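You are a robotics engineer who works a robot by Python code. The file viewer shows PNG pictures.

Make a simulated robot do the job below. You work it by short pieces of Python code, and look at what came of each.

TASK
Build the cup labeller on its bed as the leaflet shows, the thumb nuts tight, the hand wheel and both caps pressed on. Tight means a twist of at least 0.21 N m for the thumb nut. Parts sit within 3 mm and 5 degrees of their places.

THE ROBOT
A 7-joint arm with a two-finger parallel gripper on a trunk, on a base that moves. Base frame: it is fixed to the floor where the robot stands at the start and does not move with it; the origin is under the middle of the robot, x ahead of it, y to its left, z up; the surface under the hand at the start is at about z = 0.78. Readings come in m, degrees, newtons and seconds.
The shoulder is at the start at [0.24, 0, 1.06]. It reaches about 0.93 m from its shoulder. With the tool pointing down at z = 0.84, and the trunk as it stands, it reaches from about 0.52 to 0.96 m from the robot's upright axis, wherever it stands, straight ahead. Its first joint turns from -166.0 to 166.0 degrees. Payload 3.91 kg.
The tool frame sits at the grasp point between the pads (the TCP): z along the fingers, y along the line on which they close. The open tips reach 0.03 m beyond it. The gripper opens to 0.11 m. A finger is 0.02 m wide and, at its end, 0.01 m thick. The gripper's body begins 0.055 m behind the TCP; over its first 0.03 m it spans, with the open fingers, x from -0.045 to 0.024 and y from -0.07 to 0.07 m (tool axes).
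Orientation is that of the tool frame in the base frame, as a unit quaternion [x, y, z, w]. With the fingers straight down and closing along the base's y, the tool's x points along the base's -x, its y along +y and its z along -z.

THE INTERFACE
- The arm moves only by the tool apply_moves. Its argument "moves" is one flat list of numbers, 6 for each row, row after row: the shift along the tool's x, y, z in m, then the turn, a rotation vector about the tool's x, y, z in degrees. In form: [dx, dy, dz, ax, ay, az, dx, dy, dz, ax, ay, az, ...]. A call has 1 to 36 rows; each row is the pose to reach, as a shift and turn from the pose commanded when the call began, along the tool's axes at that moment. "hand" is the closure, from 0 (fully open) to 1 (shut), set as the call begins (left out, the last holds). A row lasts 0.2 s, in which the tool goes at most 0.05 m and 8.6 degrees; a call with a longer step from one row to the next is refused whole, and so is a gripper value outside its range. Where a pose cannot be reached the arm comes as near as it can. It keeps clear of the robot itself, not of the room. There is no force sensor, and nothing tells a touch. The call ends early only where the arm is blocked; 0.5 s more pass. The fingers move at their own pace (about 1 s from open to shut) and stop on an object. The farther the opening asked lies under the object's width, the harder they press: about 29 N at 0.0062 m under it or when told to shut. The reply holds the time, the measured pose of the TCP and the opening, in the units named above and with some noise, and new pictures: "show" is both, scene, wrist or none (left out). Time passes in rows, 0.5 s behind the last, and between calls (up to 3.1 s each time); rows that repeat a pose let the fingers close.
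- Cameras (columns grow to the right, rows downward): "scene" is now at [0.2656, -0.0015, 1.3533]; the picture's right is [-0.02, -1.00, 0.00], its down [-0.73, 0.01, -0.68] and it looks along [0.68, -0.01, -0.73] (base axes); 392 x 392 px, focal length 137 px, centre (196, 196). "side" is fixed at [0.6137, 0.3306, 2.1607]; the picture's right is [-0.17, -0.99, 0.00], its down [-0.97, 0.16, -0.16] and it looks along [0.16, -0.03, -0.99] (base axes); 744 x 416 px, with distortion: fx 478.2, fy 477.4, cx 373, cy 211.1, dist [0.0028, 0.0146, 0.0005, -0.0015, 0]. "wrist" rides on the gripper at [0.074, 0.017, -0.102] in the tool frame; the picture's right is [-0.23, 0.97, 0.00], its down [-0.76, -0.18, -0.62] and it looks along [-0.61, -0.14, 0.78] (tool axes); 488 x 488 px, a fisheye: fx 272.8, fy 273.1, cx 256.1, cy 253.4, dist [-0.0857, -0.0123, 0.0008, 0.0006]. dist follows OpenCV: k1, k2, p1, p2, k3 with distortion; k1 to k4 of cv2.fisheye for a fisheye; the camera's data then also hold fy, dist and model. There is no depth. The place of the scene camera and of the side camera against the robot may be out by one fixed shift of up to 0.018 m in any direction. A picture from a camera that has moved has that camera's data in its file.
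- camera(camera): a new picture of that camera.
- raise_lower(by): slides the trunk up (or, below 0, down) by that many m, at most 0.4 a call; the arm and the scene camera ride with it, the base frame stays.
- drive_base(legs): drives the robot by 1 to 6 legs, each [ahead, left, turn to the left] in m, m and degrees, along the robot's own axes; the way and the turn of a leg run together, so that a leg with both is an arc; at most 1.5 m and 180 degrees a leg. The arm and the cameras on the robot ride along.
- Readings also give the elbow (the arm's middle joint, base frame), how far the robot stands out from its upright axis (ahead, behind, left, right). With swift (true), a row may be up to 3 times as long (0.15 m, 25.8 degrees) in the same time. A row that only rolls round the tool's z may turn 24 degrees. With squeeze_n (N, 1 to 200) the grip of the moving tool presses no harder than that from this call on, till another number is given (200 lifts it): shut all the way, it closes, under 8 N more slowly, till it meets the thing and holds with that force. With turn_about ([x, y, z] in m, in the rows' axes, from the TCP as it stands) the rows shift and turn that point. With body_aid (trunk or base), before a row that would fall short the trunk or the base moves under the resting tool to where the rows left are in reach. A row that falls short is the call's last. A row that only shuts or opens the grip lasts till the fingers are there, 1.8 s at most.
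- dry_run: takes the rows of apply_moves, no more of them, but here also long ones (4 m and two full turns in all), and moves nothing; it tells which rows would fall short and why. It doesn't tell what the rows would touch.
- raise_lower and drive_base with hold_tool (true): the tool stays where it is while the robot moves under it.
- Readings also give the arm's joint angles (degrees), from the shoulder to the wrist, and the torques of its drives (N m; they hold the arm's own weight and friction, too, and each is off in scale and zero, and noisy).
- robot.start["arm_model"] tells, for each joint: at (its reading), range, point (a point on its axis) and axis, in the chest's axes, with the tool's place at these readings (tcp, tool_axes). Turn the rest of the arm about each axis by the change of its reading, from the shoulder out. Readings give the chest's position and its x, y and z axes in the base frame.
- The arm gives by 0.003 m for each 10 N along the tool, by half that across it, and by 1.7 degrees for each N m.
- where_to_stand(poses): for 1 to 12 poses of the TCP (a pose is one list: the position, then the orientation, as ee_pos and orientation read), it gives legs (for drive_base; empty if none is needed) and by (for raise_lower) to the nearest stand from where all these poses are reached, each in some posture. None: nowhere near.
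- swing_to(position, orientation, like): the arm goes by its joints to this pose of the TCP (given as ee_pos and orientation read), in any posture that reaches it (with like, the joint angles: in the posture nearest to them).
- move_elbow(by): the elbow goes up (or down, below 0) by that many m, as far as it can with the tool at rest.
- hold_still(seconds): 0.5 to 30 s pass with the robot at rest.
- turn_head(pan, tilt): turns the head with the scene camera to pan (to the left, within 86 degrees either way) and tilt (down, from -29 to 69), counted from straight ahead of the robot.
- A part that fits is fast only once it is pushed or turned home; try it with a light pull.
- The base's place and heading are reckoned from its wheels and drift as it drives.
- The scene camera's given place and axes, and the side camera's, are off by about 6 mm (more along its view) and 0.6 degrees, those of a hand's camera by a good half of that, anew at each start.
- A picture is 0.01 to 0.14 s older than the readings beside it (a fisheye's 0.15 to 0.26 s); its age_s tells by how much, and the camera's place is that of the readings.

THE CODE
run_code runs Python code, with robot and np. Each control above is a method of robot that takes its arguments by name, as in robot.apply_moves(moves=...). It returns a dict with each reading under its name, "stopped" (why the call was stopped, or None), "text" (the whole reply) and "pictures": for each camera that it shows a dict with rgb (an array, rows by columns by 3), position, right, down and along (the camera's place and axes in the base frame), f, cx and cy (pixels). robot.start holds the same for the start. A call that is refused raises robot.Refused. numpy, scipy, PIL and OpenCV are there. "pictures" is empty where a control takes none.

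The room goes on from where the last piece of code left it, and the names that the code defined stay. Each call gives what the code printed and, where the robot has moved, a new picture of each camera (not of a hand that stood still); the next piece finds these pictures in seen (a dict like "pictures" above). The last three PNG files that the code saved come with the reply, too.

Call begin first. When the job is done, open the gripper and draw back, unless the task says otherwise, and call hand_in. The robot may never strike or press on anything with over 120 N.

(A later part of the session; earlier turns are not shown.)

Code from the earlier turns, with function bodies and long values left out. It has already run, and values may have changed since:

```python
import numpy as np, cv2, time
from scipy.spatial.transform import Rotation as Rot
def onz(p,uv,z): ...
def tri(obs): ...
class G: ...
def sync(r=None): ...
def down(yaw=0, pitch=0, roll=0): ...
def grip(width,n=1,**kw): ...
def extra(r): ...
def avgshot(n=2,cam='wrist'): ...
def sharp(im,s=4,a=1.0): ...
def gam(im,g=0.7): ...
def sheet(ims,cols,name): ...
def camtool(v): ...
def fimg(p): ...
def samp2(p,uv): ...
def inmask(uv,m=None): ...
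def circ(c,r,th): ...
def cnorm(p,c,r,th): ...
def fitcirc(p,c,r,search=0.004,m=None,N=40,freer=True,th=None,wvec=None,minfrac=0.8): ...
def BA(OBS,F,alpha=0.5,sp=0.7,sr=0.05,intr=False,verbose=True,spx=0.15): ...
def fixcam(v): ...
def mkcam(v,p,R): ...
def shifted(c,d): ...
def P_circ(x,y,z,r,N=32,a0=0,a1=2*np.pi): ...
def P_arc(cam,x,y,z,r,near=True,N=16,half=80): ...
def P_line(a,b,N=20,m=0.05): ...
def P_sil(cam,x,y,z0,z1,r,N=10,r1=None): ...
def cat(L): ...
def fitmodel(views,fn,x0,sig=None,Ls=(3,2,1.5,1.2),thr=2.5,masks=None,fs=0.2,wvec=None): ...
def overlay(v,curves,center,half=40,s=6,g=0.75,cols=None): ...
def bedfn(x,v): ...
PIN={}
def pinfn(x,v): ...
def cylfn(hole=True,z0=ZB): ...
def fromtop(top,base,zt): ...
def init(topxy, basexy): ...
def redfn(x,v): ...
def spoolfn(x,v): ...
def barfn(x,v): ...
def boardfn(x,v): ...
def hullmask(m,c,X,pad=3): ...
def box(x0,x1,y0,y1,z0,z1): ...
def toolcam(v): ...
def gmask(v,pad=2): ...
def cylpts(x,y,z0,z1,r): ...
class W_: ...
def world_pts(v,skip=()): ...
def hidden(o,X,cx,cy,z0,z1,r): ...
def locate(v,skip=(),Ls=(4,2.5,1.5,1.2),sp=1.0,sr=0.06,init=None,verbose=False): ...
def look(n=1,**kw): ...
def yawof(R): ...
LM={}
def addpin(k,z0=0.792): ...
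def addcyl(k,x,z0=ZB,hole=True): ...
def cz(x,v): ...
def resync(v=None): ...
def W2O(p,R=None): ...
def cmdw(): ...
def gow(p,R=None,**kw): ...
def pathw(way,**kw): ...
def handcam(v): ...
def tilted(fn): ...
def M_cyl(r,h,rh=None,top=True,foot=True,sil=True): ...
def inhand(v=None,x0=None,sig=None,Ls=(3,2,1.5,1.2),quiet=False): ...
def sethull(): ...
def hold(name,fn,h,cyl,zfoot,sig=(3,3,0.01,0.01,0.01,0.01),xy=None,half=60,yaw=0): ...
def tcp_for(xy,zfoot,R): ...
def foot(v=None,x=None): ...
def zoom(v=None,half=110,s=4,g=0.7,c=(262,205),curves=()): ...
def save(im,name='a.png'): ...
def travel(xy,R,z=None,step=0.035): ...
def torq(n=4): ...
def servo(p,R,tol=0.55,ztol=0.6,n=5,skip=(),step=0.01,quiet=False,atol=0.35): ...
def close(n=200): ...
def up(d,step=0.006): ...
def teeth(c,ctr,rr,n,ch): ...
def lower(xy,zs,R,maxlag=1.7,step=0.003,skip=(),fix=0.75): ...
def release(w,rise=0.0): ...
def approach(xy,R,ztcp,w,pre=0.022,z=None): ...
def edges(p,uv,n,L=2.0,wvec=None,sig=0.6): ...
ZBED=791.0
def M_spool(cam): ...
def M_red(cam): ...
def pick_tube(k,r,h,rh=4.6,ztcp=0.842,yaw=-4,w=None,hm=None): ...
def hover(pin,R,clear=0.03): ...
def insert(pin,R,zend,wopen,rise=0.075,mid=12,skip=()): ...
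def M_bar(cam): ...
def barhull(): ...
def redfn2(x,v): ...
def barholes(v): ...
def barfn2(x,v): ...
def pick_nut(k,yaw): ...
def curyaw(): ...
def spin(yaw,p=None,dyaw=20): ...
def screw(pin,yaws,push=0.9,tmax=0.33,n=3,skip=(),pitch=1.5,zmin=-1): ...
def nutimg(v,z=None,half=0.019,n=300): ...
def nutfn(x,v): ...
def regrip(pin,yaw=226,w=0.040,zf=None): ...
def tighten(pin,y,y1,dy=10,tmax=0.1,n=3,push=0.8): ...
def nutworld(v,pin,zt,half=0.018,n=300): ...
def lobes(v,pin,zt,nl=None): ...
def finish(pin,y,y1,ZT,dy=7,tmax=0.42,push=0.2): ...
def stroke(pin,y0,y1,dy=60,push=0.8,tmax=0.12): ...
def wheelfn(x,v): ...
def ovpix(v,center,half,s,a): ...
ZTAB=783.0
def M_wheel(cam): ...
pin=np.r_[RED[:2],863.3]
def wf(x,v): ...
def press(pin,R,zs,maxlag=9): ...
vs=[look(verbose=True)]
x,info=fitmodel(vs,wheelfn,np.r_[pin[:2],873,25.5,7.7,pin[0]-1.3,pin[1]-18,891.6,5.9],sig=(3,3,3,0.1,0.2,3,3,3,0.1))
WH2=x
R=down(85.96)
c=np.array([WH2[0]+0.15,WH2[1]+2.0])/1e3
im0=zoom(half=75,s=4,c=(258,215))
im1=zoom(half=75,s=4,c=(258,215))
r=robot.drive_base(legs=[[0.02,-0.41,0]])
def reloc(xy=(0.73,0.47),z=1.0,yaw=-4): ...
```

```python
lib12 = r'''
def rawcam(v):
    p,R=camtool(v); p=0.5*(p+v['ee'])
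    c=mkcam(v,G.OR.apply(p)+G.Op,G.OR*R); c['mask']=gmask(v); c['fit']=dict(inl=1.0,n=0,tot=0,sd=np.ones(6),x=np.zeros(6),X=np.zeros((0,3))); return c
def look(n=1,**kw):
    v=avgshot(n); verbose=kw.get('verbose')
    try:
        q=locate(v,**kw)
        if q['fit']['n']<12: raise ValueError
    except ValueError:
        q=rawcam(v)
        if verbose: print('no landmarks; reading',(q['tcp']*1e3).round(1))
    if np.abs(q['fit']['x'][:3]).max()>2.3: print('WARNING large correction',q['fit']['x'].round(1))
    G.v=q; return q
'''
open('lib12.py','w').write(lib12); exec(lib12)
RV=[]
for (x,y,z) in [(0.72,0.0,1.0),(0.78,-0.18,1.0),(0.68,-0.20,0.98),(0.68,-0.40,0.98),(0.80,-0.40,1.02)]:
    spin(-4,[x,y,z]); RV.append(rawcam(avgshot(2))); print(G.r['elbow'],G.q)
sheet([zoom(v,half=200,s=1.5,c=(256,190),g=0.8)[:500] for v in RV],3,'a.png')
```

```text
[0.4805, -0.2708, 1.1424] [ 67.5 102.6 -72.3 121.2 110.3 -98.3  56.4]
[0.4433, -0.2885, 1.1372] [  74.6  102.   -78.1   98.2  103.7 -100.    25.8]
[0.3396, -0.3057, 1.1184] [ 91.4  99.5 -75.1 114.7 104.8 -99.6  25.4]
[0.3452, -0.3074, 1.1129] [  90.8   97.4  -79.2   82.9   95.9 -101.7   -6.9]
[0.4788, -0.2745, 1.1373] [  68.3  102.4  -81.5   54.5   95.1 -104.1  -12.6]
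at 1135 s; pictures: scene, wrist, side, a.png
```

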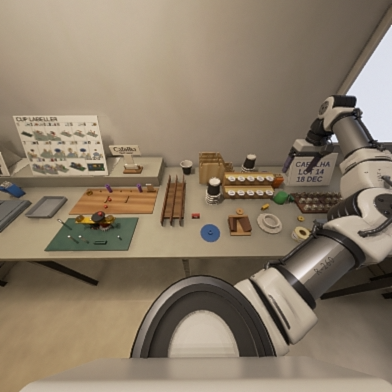

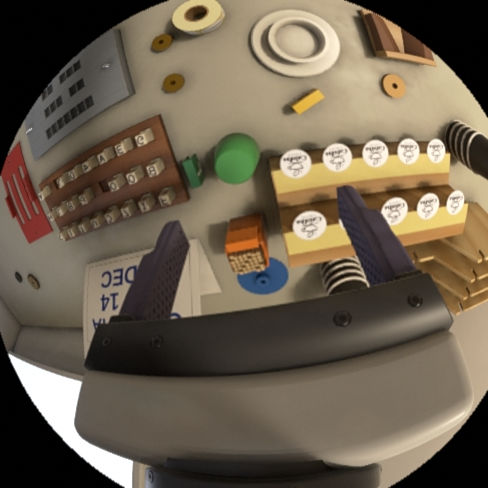

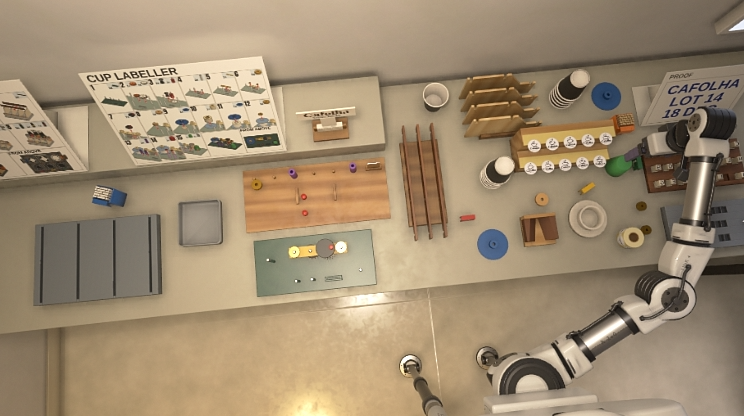

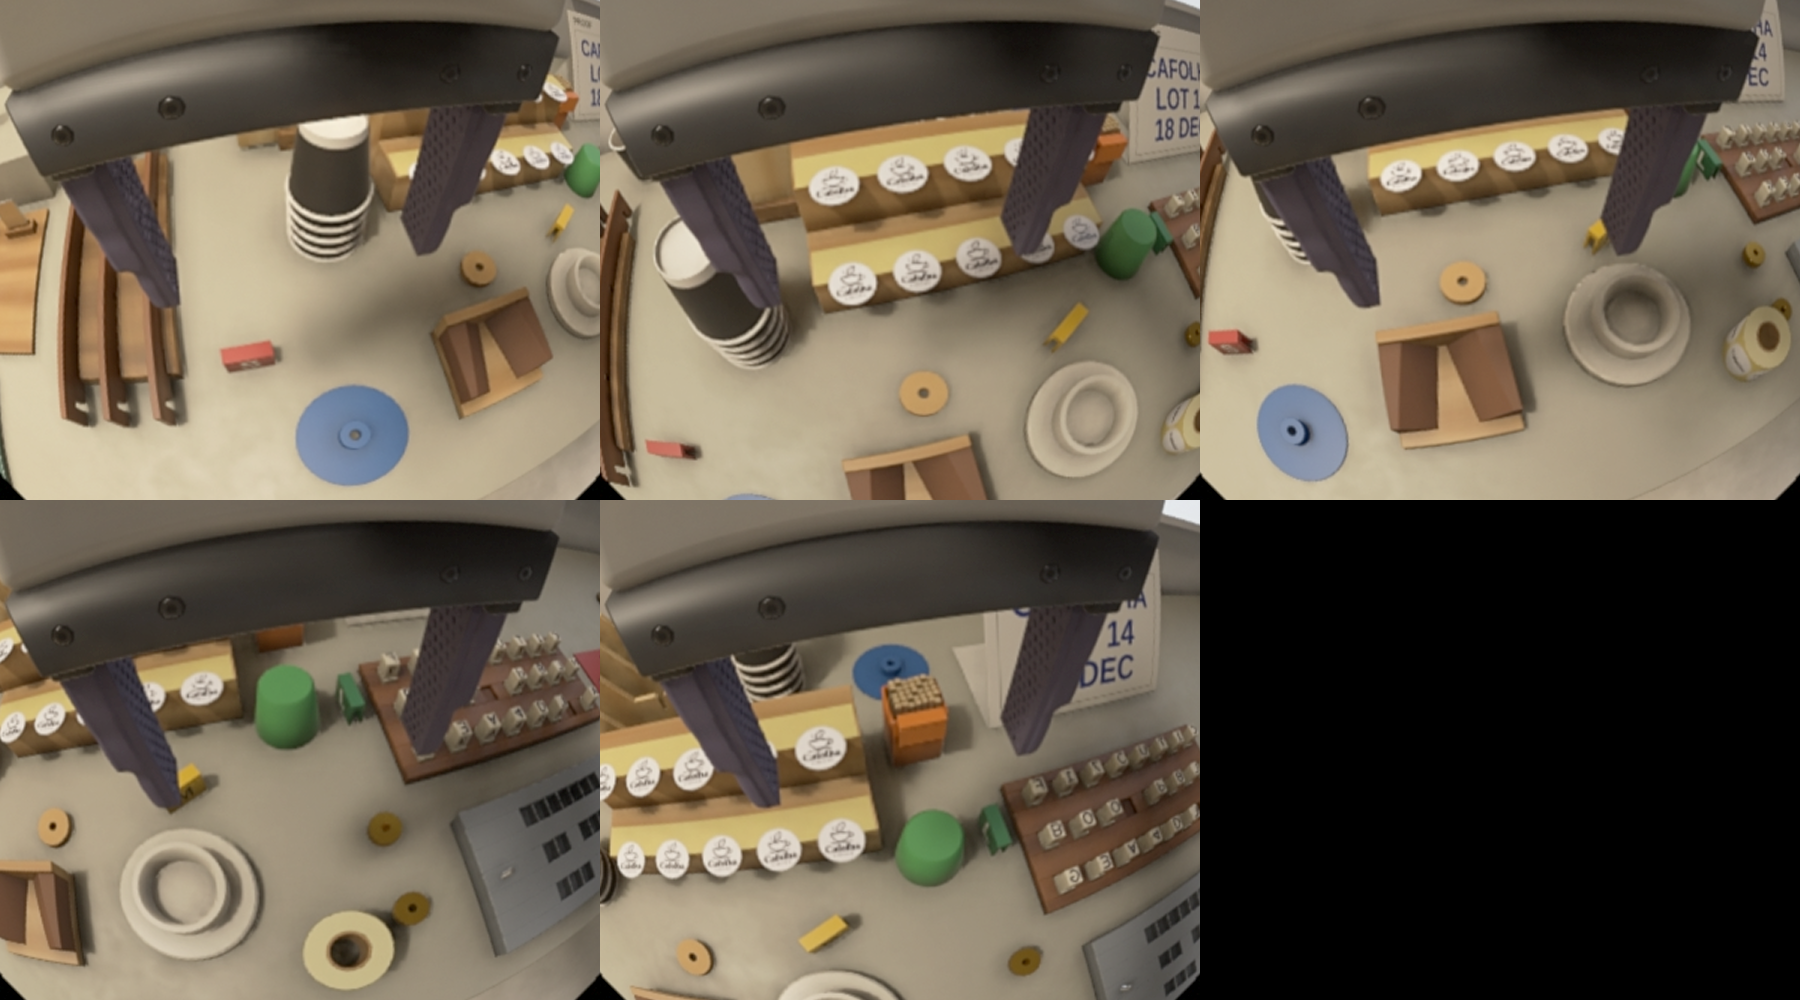

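```python
def zp(i,a):
    a=np.array(a,float)-[600*(i%3),500*(i//3)]; return (RV[i],np.array([256,190])-(a-300)/1.5)
for n,o in {'washer':[zp(0,(479,267)),zp(1,(923,392)),zp(2,(1462,281)),zp(3,(53,826)),zp(4,(693,957))],'disc1':[zp(0,(355,435)),zp(2,(1292,431))],'roll':[zp(2,(1769,337)),zp(3,(349,951))],
 'cone':[zp(1,(1131,226)),zp(3,(288,687)),zp(4,(932,840))],'cup':[zp(0,(333,122)),zp(1,(686,252))],'cradle':[zp(0,(527,291)),zp(1,(969,436)),zp(2,(1498,315))],'lab5':[zp(1,(1081,233)),zp(3,(201,688)),zp(4,(841,841))],'lab1':[zp(1,(852,283)),zp(2,(1401,176)),zp(4,(631,860))],
 'toplab':[zp(1,(967,163)),zp(4,(693,771))],'nutR':[zp(3,(412,908))],'disc2':[zp(4,(891,661))]}.items():
    if len(o)>1: X,e=tri(o); print(n,X,np.round(np.array(e)*1e3,1))
    else: print(n,onz(o[0][0],o[0][1],0.797))
Xw=tri([zp(0,(479,267)),zp(1,(923,392)),zp(2,(1462,281)),zp(3,(53,826)),zp(4,(693,957))])[0]*1e3
xw,info=fitmodel(RV[:4],cylfn(True,ZTAB),np.r_[Xw,18,4.6]); print('washer',xw.round(2),info['inl'])
def discfn(x,v):
    cx,cy,zd,r,zh,rh,rb=np.array(x)/1e3; cam=v['position']
    return cat([P_circ(cx,cy,zd,r,60),P_circ(cx,cy,zh,rh,24),P_circ(cx,cy,zh,rb,20)])
Xd=tri([zp(0,(355,435)),zp(2,(1292,431))])[0]*1e3
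xd,info=fitmodel([RV[0],RV[2]],discfn,np.r_[Xd[:2],786,45,Xd[2],11,4.7],Ls=(4,3,2,1.5)); print('disc',xd.round(2),info['inl'])
sheet([overlay(RV[i],[cylfn(True,ZTAB)(xw,RV[i])],xw[:3]/1e3,half=25,s=8) for i in (0,1,2,3)]+[overlay(RV[i],[discfn(xd,RV[i])],xd[:3]/1e3,half=50,s=4) for i in (0,2)]+[overlay(RV[i],[],[0.62,-0.41,0.81],half=50,s=4) for i in (2,3)],4,'a.png')
```

```text
washer [ 0.7644 -0.1949  0.787 ] [0.4 0.7 0.5 0.6 0.4]
disc1 [ 0.66   -0.027   0.7922] [0. 0.]
roll [ 0.6085 -0.4121  0.8187] [0.3 0.3]
cone [ 0.8263 -0.434   0.8224] [3.6 2.  4.1]
cup [ 0.8528 -0.0662  0.9175] [0.3 0.3]
cradle [ 0.7144 -0.2112  0.8155] [1.2 1.2 0.3]
lab5 [ 0.8372 -0.3642  0.8339] [0.5 0.4 0.3]
lab1 [ 0.8525 -0.1652  0.8323] [0.7 0.8 0.3]
toplab [ 0.8941 -0.268   0.8887] [0.9 0.9]
nutR [ 0.6235 -0.4681  0.797 ]
disc2 [ 1.0421 -0.4637  0.797 ]
washer [ 764.07 -194.78  788.42   18.23    4.69] 0.7423076923076923
disc [660.47 -27.05 779.99  45.36 793.03  11.22   4.87] 0.9951923076923077
at 1135 s; pictures: a.png
```

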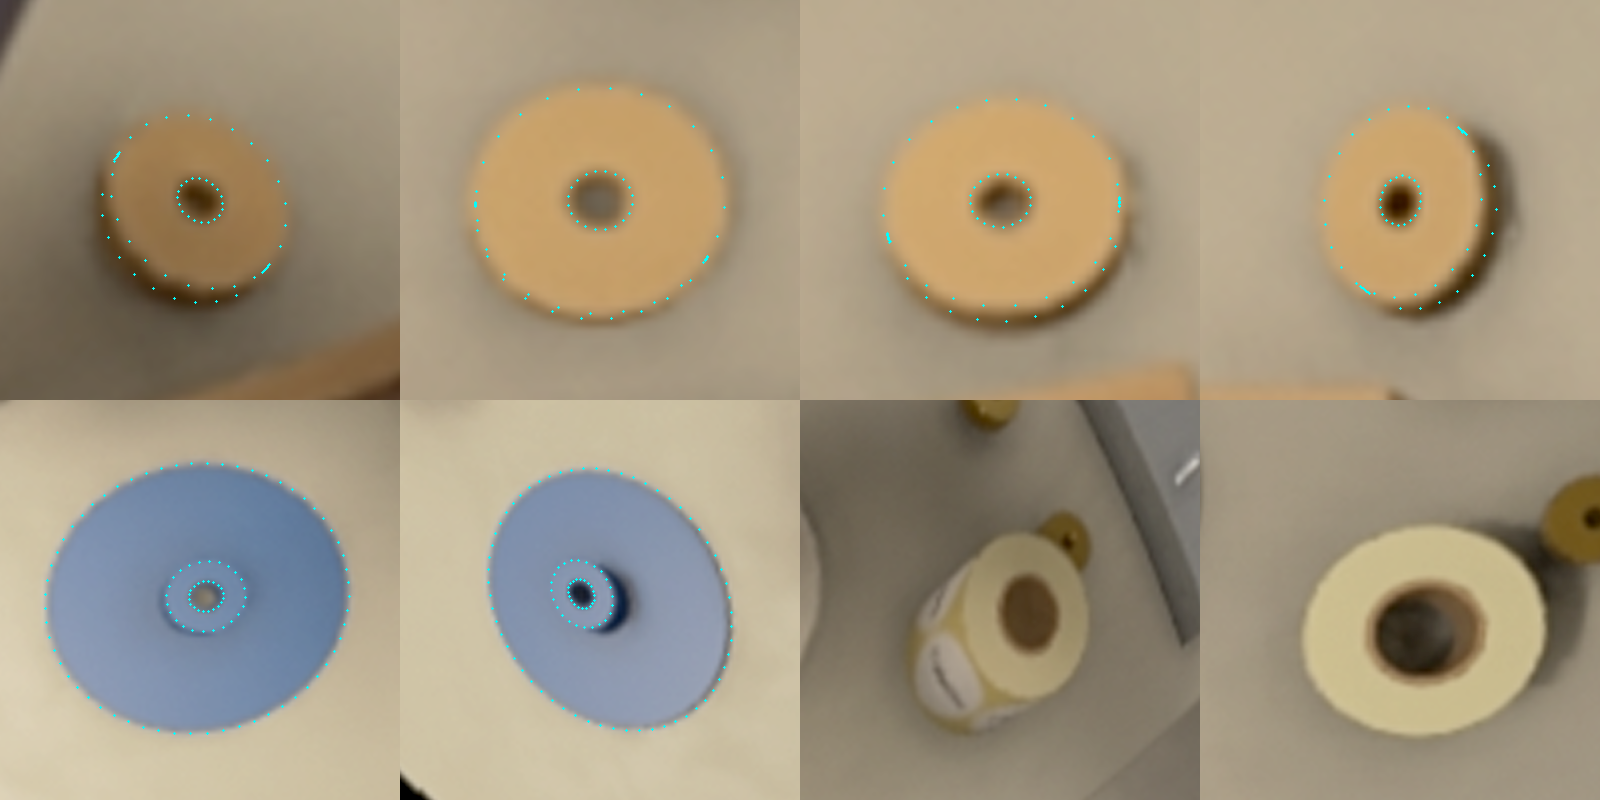

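```python
def orbit(xy,z,yaws,ztrav=1.0,off=0.0):
    out=[]
    p=cmdw()[0]
    if np.hypot(p[0]-xy[0],p[1]-xy[1])>0.05:
        if p[2]<ztrav: up(ztrav-p[2],0.025)
        spin(yaws[0],[xy[0],xy[1],ztrav])
    for y in yaws:
        a=np.radians(y); spin(y,[xy[0]-off*np.cos(a),xy[1]-off*np.sin(a),z]); out.append(rawcam(avgshot(1)))
    return out
grip(0.07)
WV=orbit(xw[:2]/1e3,0.885,[-94,-4,86,150])
def wfn(x,v):
    cx,cy,zt,r,rh,z0=np.array(x)/1e3; cam=v['position']
    return cat([P_circ(cx,cy,zt,r,32),P_circ(cx,cy,zt,rh,24),P_arc(cam,cx,cy,z0,r,True,14,60)])
x,info=fitmodel(WV,wfn,np.r_[xw,780]); print(x.round(2),info['inl'],info['sd'].round(2)); xw=x
for v in WV:
    o=fitcirc(v,x[:3]/1e3,0.0047,search=0.002,m=v['mask']); print(o['c']*1e3-x[:3],o['r'])
sheet([overlay(v,[wfn(x,v)],x[:3]/1e3,half=36,s=6) for v in WV],4,'a.png')
```

```text
[ 764.69 -194.94  788.46   18.71    4.61  788.58] 0.6881720430107527 [0.05 0.04 0.12 0.05 0.05 0.29]
[-0.4452 -0.0874  0.    ] 0.00474161642227725
[-0.155  -0.0914  0.    ] 0.004634709376903351
[ 0.3003 -0.187   0.    ] 0.004666542266739442
[0.1067 0.5447 0.    ] 0.004645750256919831
at 1150 s; pictures: scene, wrist, side, a.png
```

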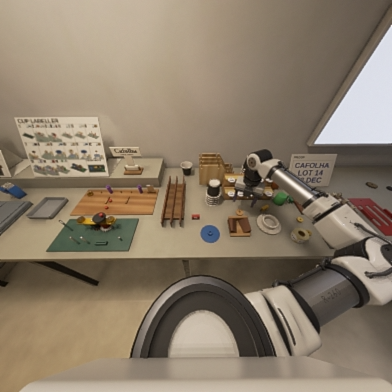

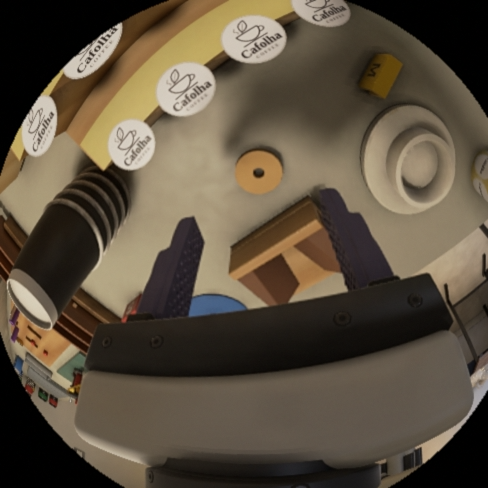

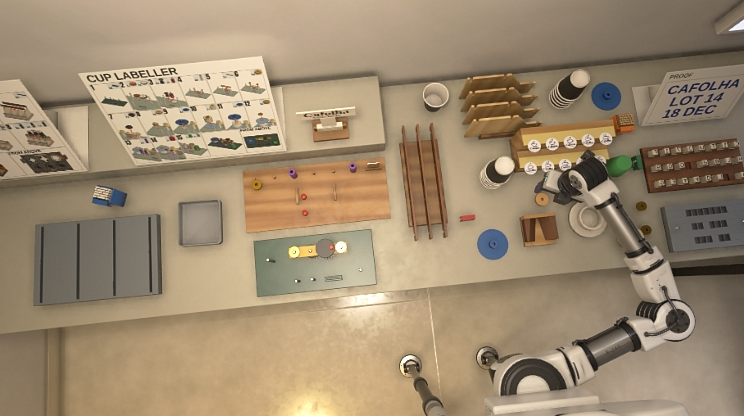

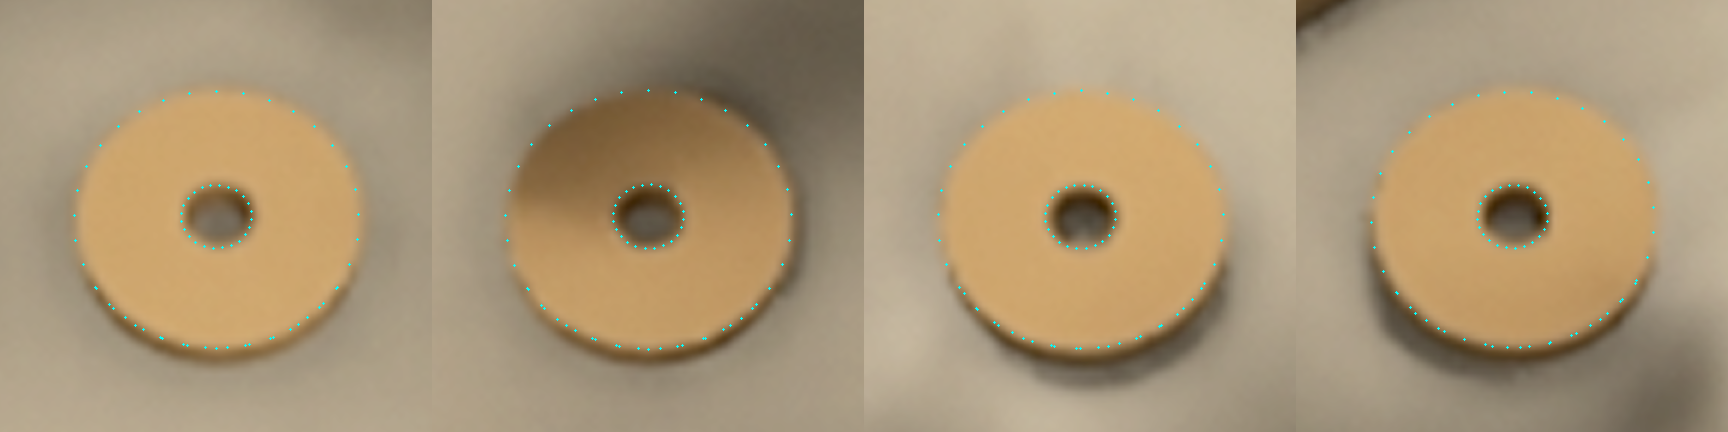

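```python
def ff(x,v): return P_arc(v['position'],xw[0]/1e3,xw[1]/1e3,x[0]/1e3,0.019,True,24,55)
for vs in (WV,[RV[0],RV[3],RV[4]]):
    x,info=fitmodel(vs,ff,[780.5],Ls=(1.0,0.8)); print('foot z',x,info['inl'],info['n'])
ZTAB=780.5
LM['washer']=dict(fn=lambda v,x=xw.copy():cat([P_circ(x[0]/1e3,x[1]/1e3,x[2]/1e3,0.0188,48),P_circ(x[0]/1e3,x[1]/1e3,x[2]/1e3,0.0047,24)]))
R=down(-4); spin(-4); grip(0.050)
servo([xw[0]/1e3,xw[1]/1e3,0.835],R,step=0.012,tol=0.8,ztol=1)
v=servo([xw[0]/1e3,xw[1]/1e3,0.8127],R,step=0.006); print(v['fit']['x'].round(2),G.r['joint torques'])
close(25); look(verbose=True); del LM['washer']
hold('washer',M_cyl(18.8,8,4.7,sil=False,foot=False),8,[(0,8,19.5)],xw[2]-8,xy=xw[:2],sig=(1,0.3,0.03,0.05,0.05,0.01),half=55)
x1,im1=inhand()
up(0.02); up(0.17,0.025); look(verbose=True); x2,im2=inhand()
sheet([im1,im2],2,'a.png')
```

```text
foot z [779.6065] 0.7191011235955056 89
foot z [778.9185] 0.7090909090909091 55
servo it 2 err [-0.14 -0.24 -0.16] ang [-0.2   0.03  0.14] inl 0.77 n 71 sd [0.3  0.14 0.6 ]
servo it 0 err [-0.46  0.06  0.05] ang [-0.1  -0.06  0.2 ] inl 0.76 n 72 sd [0.29 0.13 0.51]
[-0.33 -0.88  0.35 -0.    0.   -0.  ] [0.22, 15.36, 9.23, 1.21, -0.02, -0.08, -0.04]
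closed w 0.0372 []
loc [ 765.11 -194.99  812.36] corr [ 0.51 -0.98 -0.04 -0.    0.    0.  ] n 57 / 57 inl 0.81 sd [0.32 0.15 0.54]
expected in hand [ -0.45   0.07 -31.9 ]
inhand [ -0.47   0.05 -31.9    0.    -0.     0.  ] n 50 inl 0.84 w 0.0372
no landmarks; reading [ 766.9 -194.8 1002.1]
inhand [ -0.36   0.03 -31.9    0.     0.     0.  ] n 49 inl 0.76 w 0.0372
at 1167 s; pictures: scene, wrist, side, a.png
```

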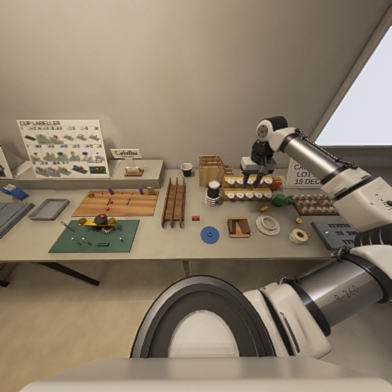

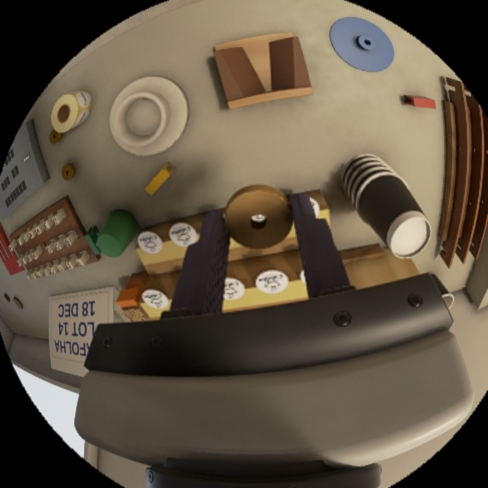

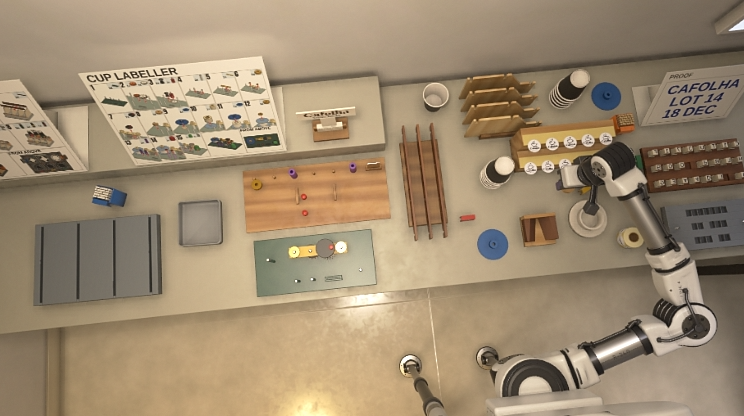

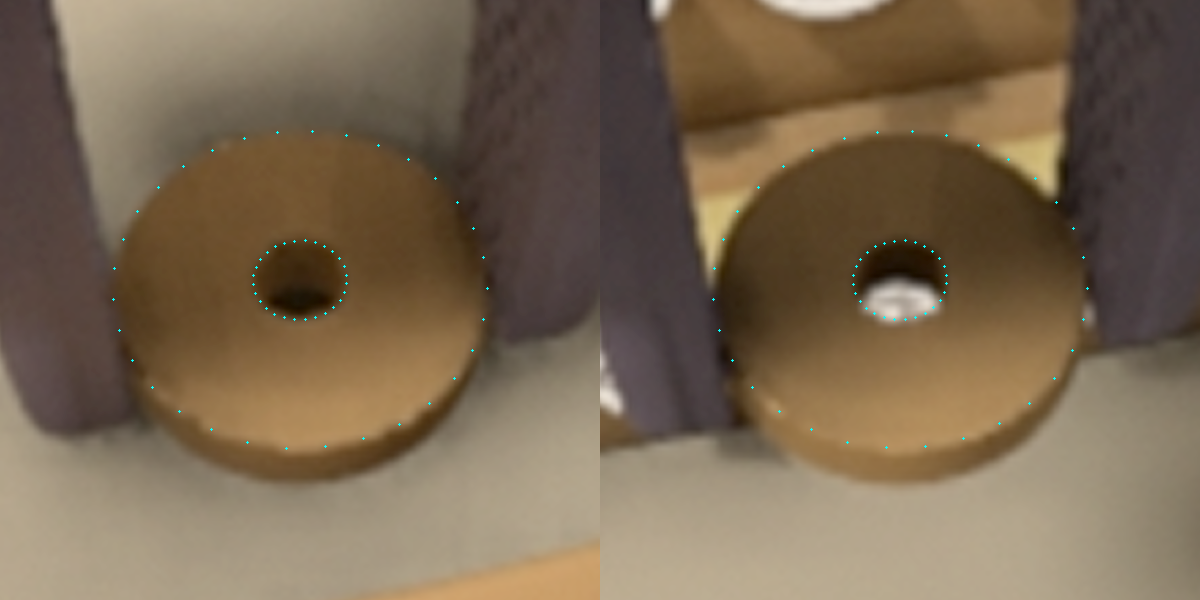

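```python
G.held['x'][:2]=[-0.4,0.0]; sethull(); del_=LM.pop('washer',None)
pin=PIN['reel']; R=down(-4)
spin(-4,[0.72,0.2,1.0]); spin(-4,[pin[0]/1e3,pin[1]/1e3,1.0]); print(G.r['elbow'],G.q); look(verbose=True)
x3,im3=hover(pin,R)
ok,ims=insert(pin,R,ZBED+0.3,0.048,rise=0.1,mid=15)
sheet(ims,3,'a.png')
```

```text
[0.637, 0.2446, 1.1606] [-32.2 103.6 -93.3  53.8 102.9 -95.7  85.9]
loc [716.23 602.37 998.08] corr [-0.82  0.2   0.13  0.   -0.01 -0.02] n 263 / 285 inl 0.87 sd [0.25 0.25 0.32]
servo it 1 err [-0.35  0.62  0.61] ang [-0.21 -0.03  0.18] inl 0.85 n 222 sd [0.17 0.23 0.34]
inhand [ -0.21  -0.13 -31.9    0.     0.     0.  ] n 46 inl 0.63 w 0.0372
servo it 1 err [-0.23  0.41 -0.08] ang [-0.21  0.03  0.14] inl 0.86 n 211 sd [0.15 0.22 0.34]
foot z 874.4 err [-0.33  0.29 -0.29] ang [-0.13 -0.    0.17] w 0.0372 tq [ 0.2  21.55  7.22 -1.44 -0.03 -0.08 -0.12] inl 0.84
foot z 871.4 err [-0.15  0.36  0.03] ang [-0.15  0.05  0.14] w 0.0372 tq [ 0.51 21.23  7.8  -1.42  0.09 -0.04 -0.08] inl 0.83
foot z 867.4 err [-0.29  0.66 -0.28] ang [-0.23  0.    0.17] w 0.0372 tq [ 0.82 21.51  7.67 -1.05 -0.04 -0.01 -0.05] inl 0.84
foot z 852.4 err [-0.79  0.23  0.17] ang [-0.17 -0.1   0.16] w 0.0372 tq [-0.21 21.    7.31 -1.22  0.06  0.01 -0.07] inl 0.88
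foot z 837.4 err [-0.03  0.15  0.7 ] ang [-0.11 -0.    0.19] w 0.0372 tq [ 0.58 21.13  7.05 -1.37 -0.01 -0.01 -0.08] inl 0.85
foot z 822.4 err [0.13 0.25 0.17] ang [-0.12 -0.05  0.16] w 0.0372 tq [ 0.33 21.71  8.18 -1.39  0.01 -0.04 -0.08] inl 0.85
foot z 807.4 err [ 0.65 -0.07  1.01] ang [-0.17  0.07  0.18] w 0.0372 tq [ 0.73 22.15  7.43 -1.55 -0.15  0.02 -0.11] inl 0.83
foot z 794.3 err [ 0.11  0.7  -0.6 ] ang [-0.25  0.01  0.2 ] w 0.0372 tq [ 0.62 22.02  7.3  -0.93  0.   -0.1  -0.06] inl 0.84
foot z 791.3 err [0.13 0.37 1.05] ang [-0.17  0.01  0.21] w 0.0372 tq [ 0.24 20.63  6.62 -0.61 -0.08 -0.07 -0.02] inl 0.88
loc [721.12 601.85 823.14] corr [0.87 0.21 0.45 0.03 0.01 0.03] n 153 / 171 inl 0.83 sd [0.08 0.1  0.2 ]
loc [719.87 602.86 921.96] corr [ 0.72  0.63 -0.02  0.03 -0.05 -0.02] n 245 / 260 inl 0.83 sd [0.16 0.18 0.25]
at 1199 s; pictures: scene, wrist, side, a.png
```

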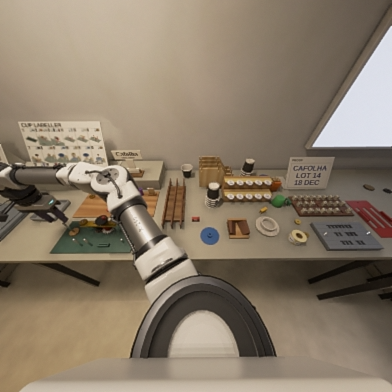

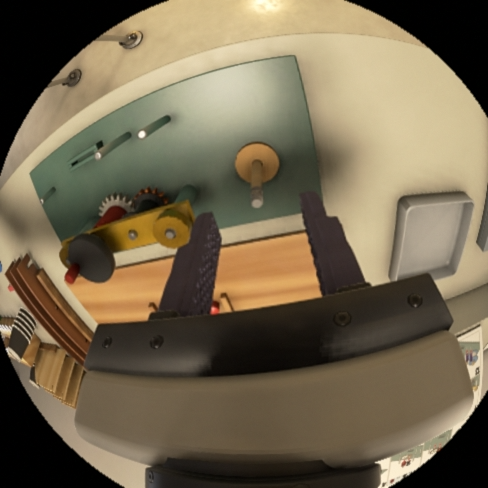

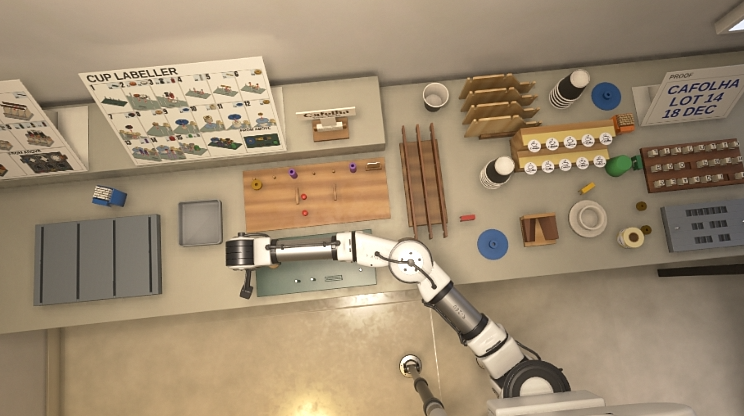

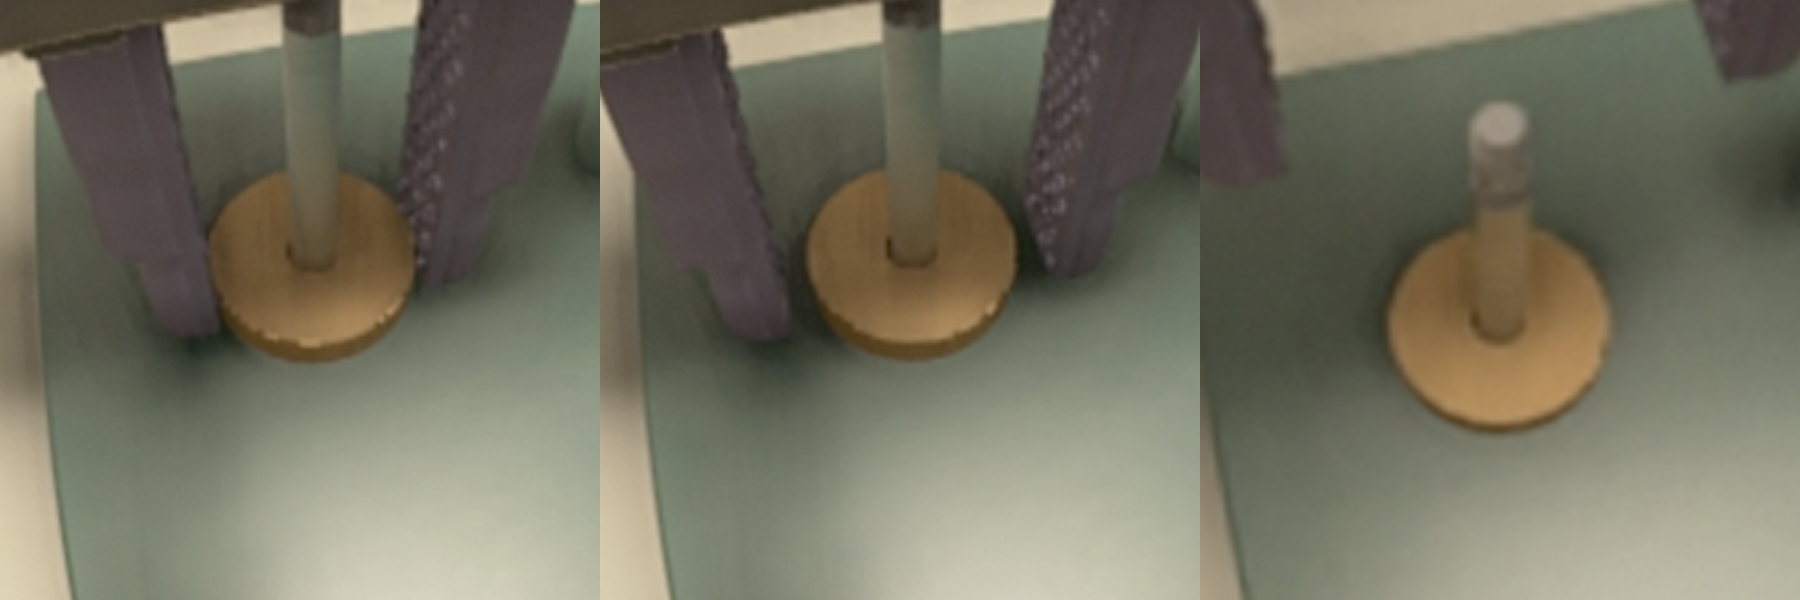

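```python
def ringfit(vs,pin,r,z0,sxy=0.4):
    def fn(x,v): return P_circ(x[0]/1e3,x[1]/1e3,x[2]/1e3,x[3]/1e3,48)
    x,info=fitmodel(vs,fn,np.r_[pin[:2],z0,r],sig=(sxy,sxy,5,0.3)); print('ring',x.round(2),'inl %.2f'%info['inl']); return x,fn
vs=[G.v]; spin(86); vs.append(look(verbose=True))
xr,_=ringfit(vs,pin,18.8,799.5); ZW=xr[2]
addpin('reel',0.803); LM['washer']=dict(cyl=[(pin[0]/1e3,pin[1]/1e3,0.79,0.80,0.019)])
grip(0.07)
spin(-4,[0.70,0.55,1.0])
DV=orbit(xd[:2]/1e3,0.89,[-94,-4,86,150])
x,info=fitmodel(DV+[RV[0],RV[2]],discfn,np.r_[xd[:2],782,45,793,11.2,4.7],Ls=(4,3,2,1.5)); print('disc',x.round(2),info['inl'],info['sd'].round(2)); xd=x
sheet([overlay(v,[discfn(x,v)],np.r_[x[:2],787]/1e3,half=72,s=3) for v in DV],4,'a.png')
```

```text
loc [721.42 601.91 923.12] corr [ 0.1  -0.35 -0.25  0.05  0.04 -0.01] n 474 / 495 inl 0.86 sd [0.14 0.13 0.16]
ring [720.83 601.69 799.75  18.76] inl 0.92
disc [660.39 -26.63 780.29  45.41 792.69  11.53   4.78] 0.6622516556291391 [0.04 0.04 0.16 0.05 0.14 0.06 0.06]
at 1222 s; pictures: scene, wrist, side, a.png
```

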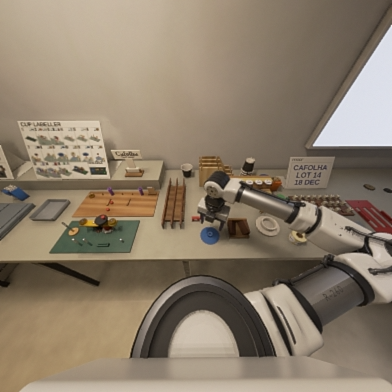

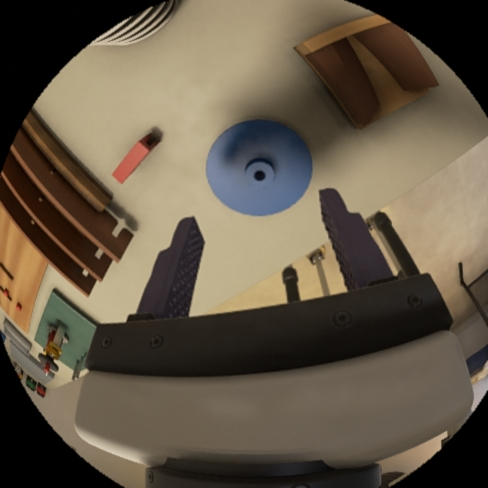

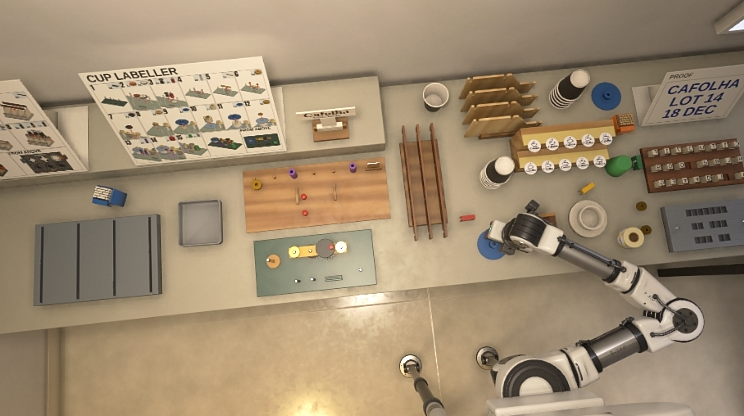

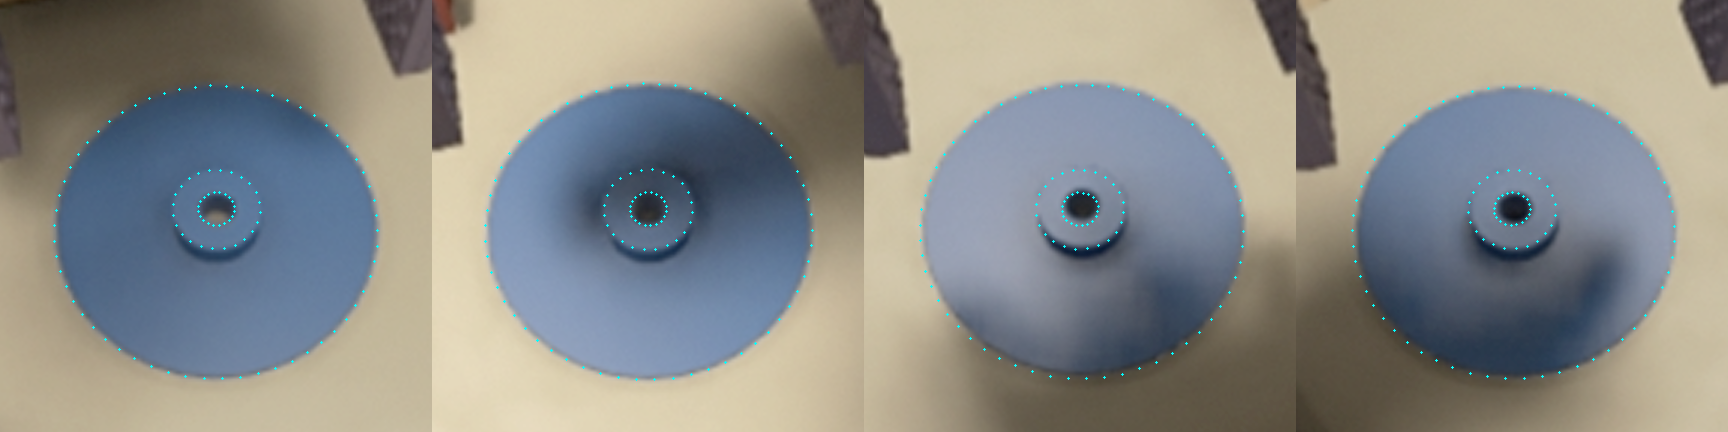

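```python
ZTAB=779.0
def M_disc(cam): return cat([P_arc(cam,0,0,0.003,0.0452,False,30,88),P_arc(cam,0,0,0.0005,0.0452,True,36,88),P_circ(0,0,0.0137,0.0115,24),P_circ(0,0,0.0137,0.00475,24)])
def pick_disc(xd,yaw=-4,zlift=1.0):
    zt=xd[4]-13.7
    LM['disc']=dict(fn=lambda v,x=np.r_[xd[:2],zt,0,0,0]:tilted(M_disc)(x,v))
    R=down(yaw); spin(yaw); grip(0.036)
    servo([xd[0]/1e3,xd[1]/1e3,(zt+58)/1e3],R,step=0.012,tol=0.8,ztol=1)
    v=servo([xd[0]/1e3,xd[1]/1e3,(zt+35)/1e3],R,step=0.006); print(v['fit']['x'].round(2),G.r['joint torques'])
    close(200); look(verbose=True); del LM['disc']
    hold('disc',M_disc,8,[(0,3,46),(0,14,12)],zt,xy=xd[:2],sig=(1,0.3,0.1,0.3,0.6,0.01),half=115)
    x1,im1=inhand()
    up(0.02); p=cmdw()[0]; gow([p[0],p[1],zlift],None,step=0.02); look(verbose=True); x2,im2=inhand()
    return [im1,im2],x2
ims,x2=pick_disc(xd)
pin=PIN['reel']; R=down(-4)
spin(-4,[0.70,0.3,1.0]); spin(-4,[pin[0]/1e3,pin[1]/1e3,1.0]); look(verbose=True)
x3,im3=hover(pin,R)
sheet(ims+[im3],3,'a.png')
```

```text
servo it 1 err [0.25 0.55 0.79] ang [-0.14  0.2   0.21] inl 0.71 n 77 sd [0.16 0.13 0.44]
servo it 1 err [-0.54  0.54  0.29] ang [-0.18  0.14  0.22] inl 0.68 n 78 sd [0.13 0.11 0.35]
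[ 0.01 -0.47 -1.21  0.   -0.    0.  ] [0.52, 11.96, 8.09, 0.87, 0.02, 0.02, -0.11]
closed w 0.023 []
loc [659.67 -26.39 815.63] corr [-0.17 -0.79  0.08 -0.   -0.01 -0.  ] n 75 / 94 inl 0.73 sd [0.14 0.12 0.36]
expected in hand [  0.81  -0.05 -36.64]
inhand [  0.75  -0.02 -36.63   0.25   0.26   0.  ] n 72 inl 0.75 w 0.023
no landmarks; reading [ 658.3  -25.2 1001.9]
inhand [  1.08   0.27 -36.03  -0.04   1.57  -0.  ] n 82 inl 0.61 w 0.023
loc [717.69 604.5  999.7 ] corr [ 0.29 -0.02 -0.25  0.01 -0.03 -0.  ] n 196 / 214 inl 0.89 sd [0.26 0.34 0.42]
servo it 1 err [ 0.57 -0.18 -0.25] ang [-0.05  0.15  0.29] inl 0.85 n 205 sd [0.18 0.27 0.35]
inhand [  1.61   0.   -36.64   0.02   1.62  -0.  ] n 84 inl 0.67 w 0.023
at 1249 s; pictures: scene, wrist, side, a.png
```

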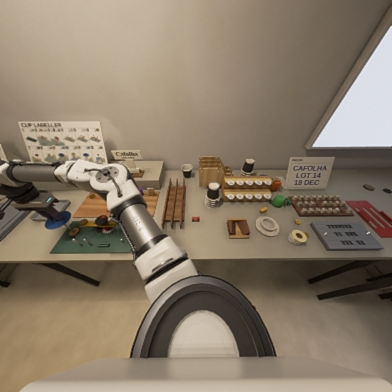

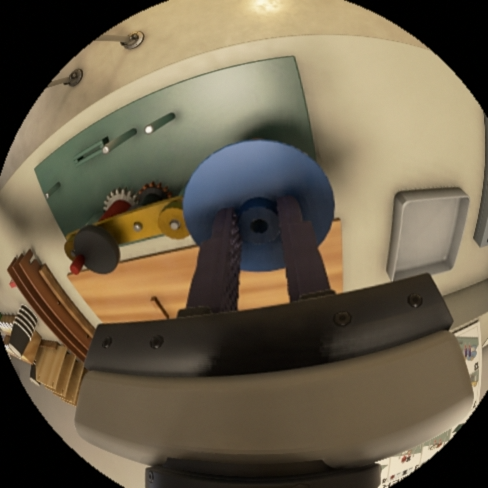

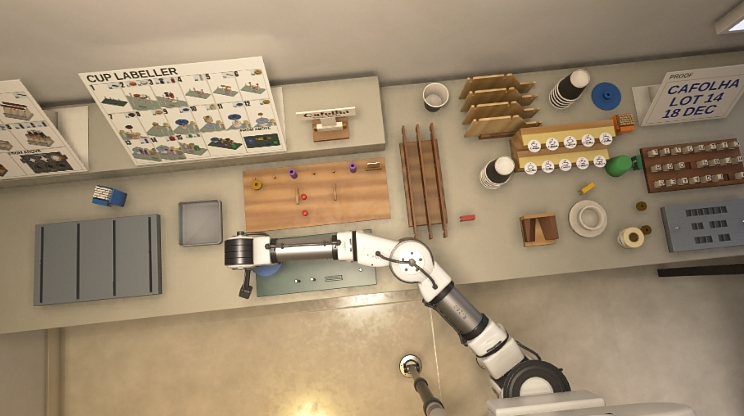

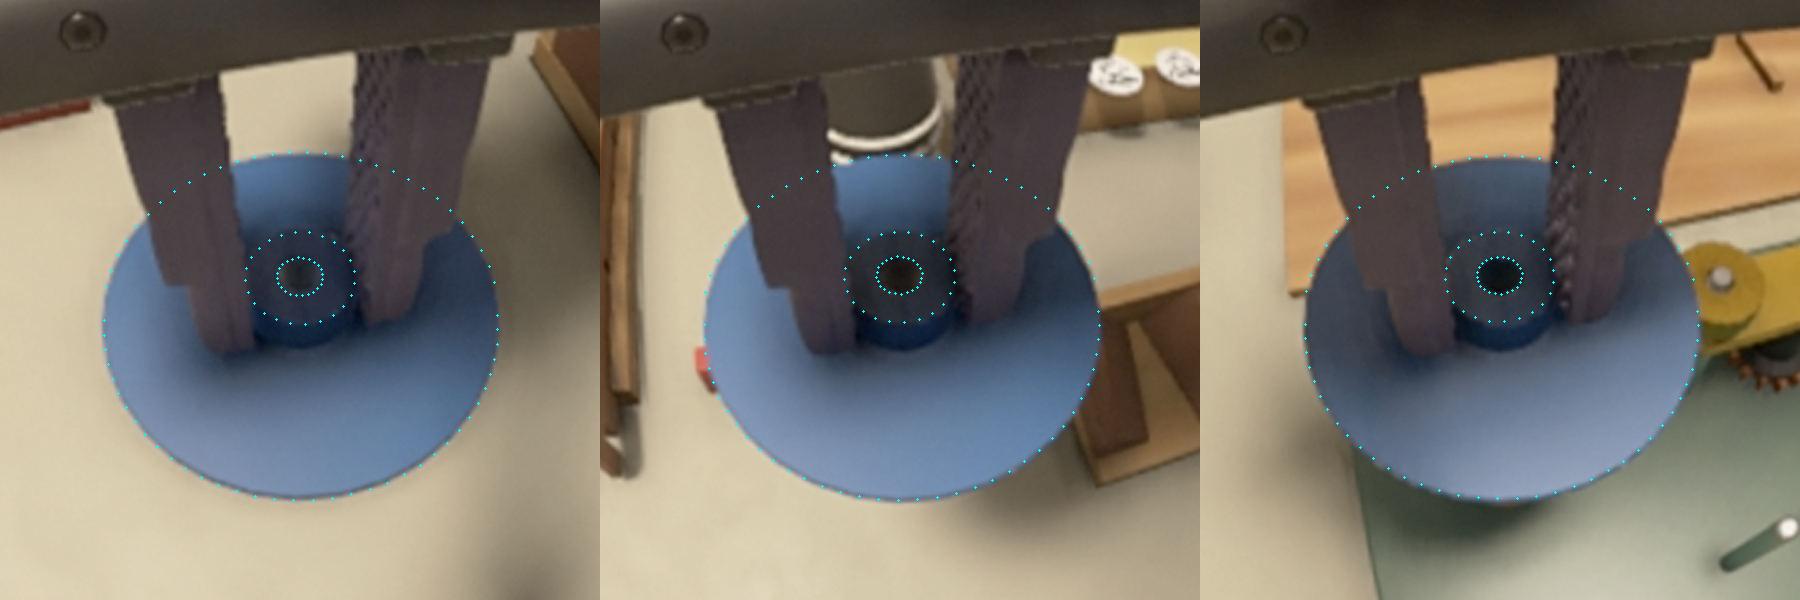

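```python
ims=[]
for k in range(2):
    for sig in [(3,1,3,0.5,3,0.01),(3,1,3,0.01,0.01,0.01),(3,1,0.01,0.01,0.01,0.01)]:
        x,im=inhand(sig=sig,x0=np.array([1.2,0,-36.6,0,0,0]),Ls=(2,1.5,1.2))
    ims.append(overlay(handcam(G.v),[tilted(M_disc)(np.array([0.75,0,-36.63,0.25,0.26,0]),handcam(G.v))],[0,0,-0.033],half=100,s=4.2))
    if k==0: p=cmdw()[0]; gow(p+[-0.03,0.10,0.01],None); look()
sheet(ims,2,'a.png')
```

```text
inhand [  1.56   0.12 -36.52   0.45   1.57   0.  ] n 84 inl 0.70 w 0.023
inhand [  1.8    0.01 -36.36   0.     0.     0.  ] n 74 inl 0.62 w 0.023
inhand [  1.89  -0.01 -36.6    0.     0.     0.  ] n 74 inl 0.64 w 0.023
NOTE ['out of reach, approached as far as the arm can: row 4 (row 4: the arm is stretched; short by 0.016 m and 0.0 degrees)']
STOPPED/SHORT: None at [0.6988 0.6755 0.9405] cmd [0.6939 0.6927 0.944 ]
Traceback (most recent call last):
  File "code76", line 7, in <module>
    if k==0: p=cmdw()[0]; gow(p+[-0.03,0.10,0.01],None); look()
                          ~~~^^^^^^^^^^^^^^^^^^^^^^^^^^
RuntimeError: stopped
at 1250 s; pictures: scene, wrist, side
```

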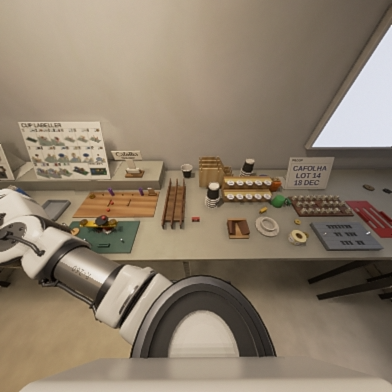

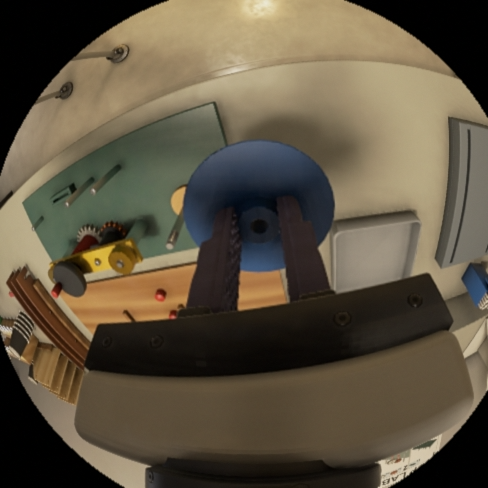

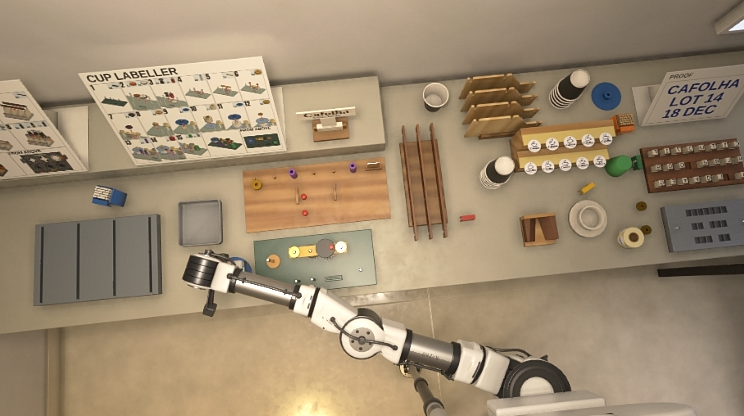

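```python
look(verbose=True); resync()
for sig in [(3,1,3,0.5,3,0.01),(3,1,3,0.01,0.01,0.01)]:
    x,im=inhand(sig=sig,x0=np.array([1.5,0,-36.6,0,0,0]),Ls=(2,1.5,1.2))
im1=overlay(handcam(G.v),[tilted(M_disc)(np.array([1.8,0,-36.5,0,0,0]),handcam(G.v))],[0,0,-0.033],half=100,s=4.2)
G.held['x']=np.array([1.7,0,-36.5,0,0,0]); sethull()
R=down(-4); t=tcp_for(pin[:2],pin[2]+25,R); gow(t,R,step=0.02); look(verbose=True); resync(); servo(t,R,tol=1,ztol=1); print(G.q)
x,im=inhand(sig=(3,1,0.3,0.01,0.01,0.01))
sheet([im1,im],2,'a.png')
```

```text
loc [694.67 685.07 942.33] corr [ 0.8   0.35  0.76 -0.01  0.   -0.01] n 249 / 261 inl 0.85 sd [0.22 0.23 0.36]
inhand [  0.73   0.07 -35.28   0.01   1.94   0.  ] n 73 inl 0.71 w 0.023
inhand [  0.81   0.05 -34.86   0.    -0.     0.  ] n 63 inl 0.83 w 0.023
loc [716.54 602.51 936.01] corr [ 1.21 -0.04 -0.44 -0.   -0.03 -0.04] n 206 / 213 inl 0.85 sd [0.18 0.26 0.36]
servo it 0 err [0.59 0.66 0.08] ang [-0.07 -0.04  0.31] inl 0.89 n 201 sd [0.18 0.26 0.36]
[-30.7  98.1 -95.4  57.4  99.7 -89.9  87.2]
inhand [  1.91  -0.08 -36.41  -0.     0.     0.  ] n 71 inl 0.65 w 0.023
at 1253 s; pictures: scene, wrist, side, a.png
```

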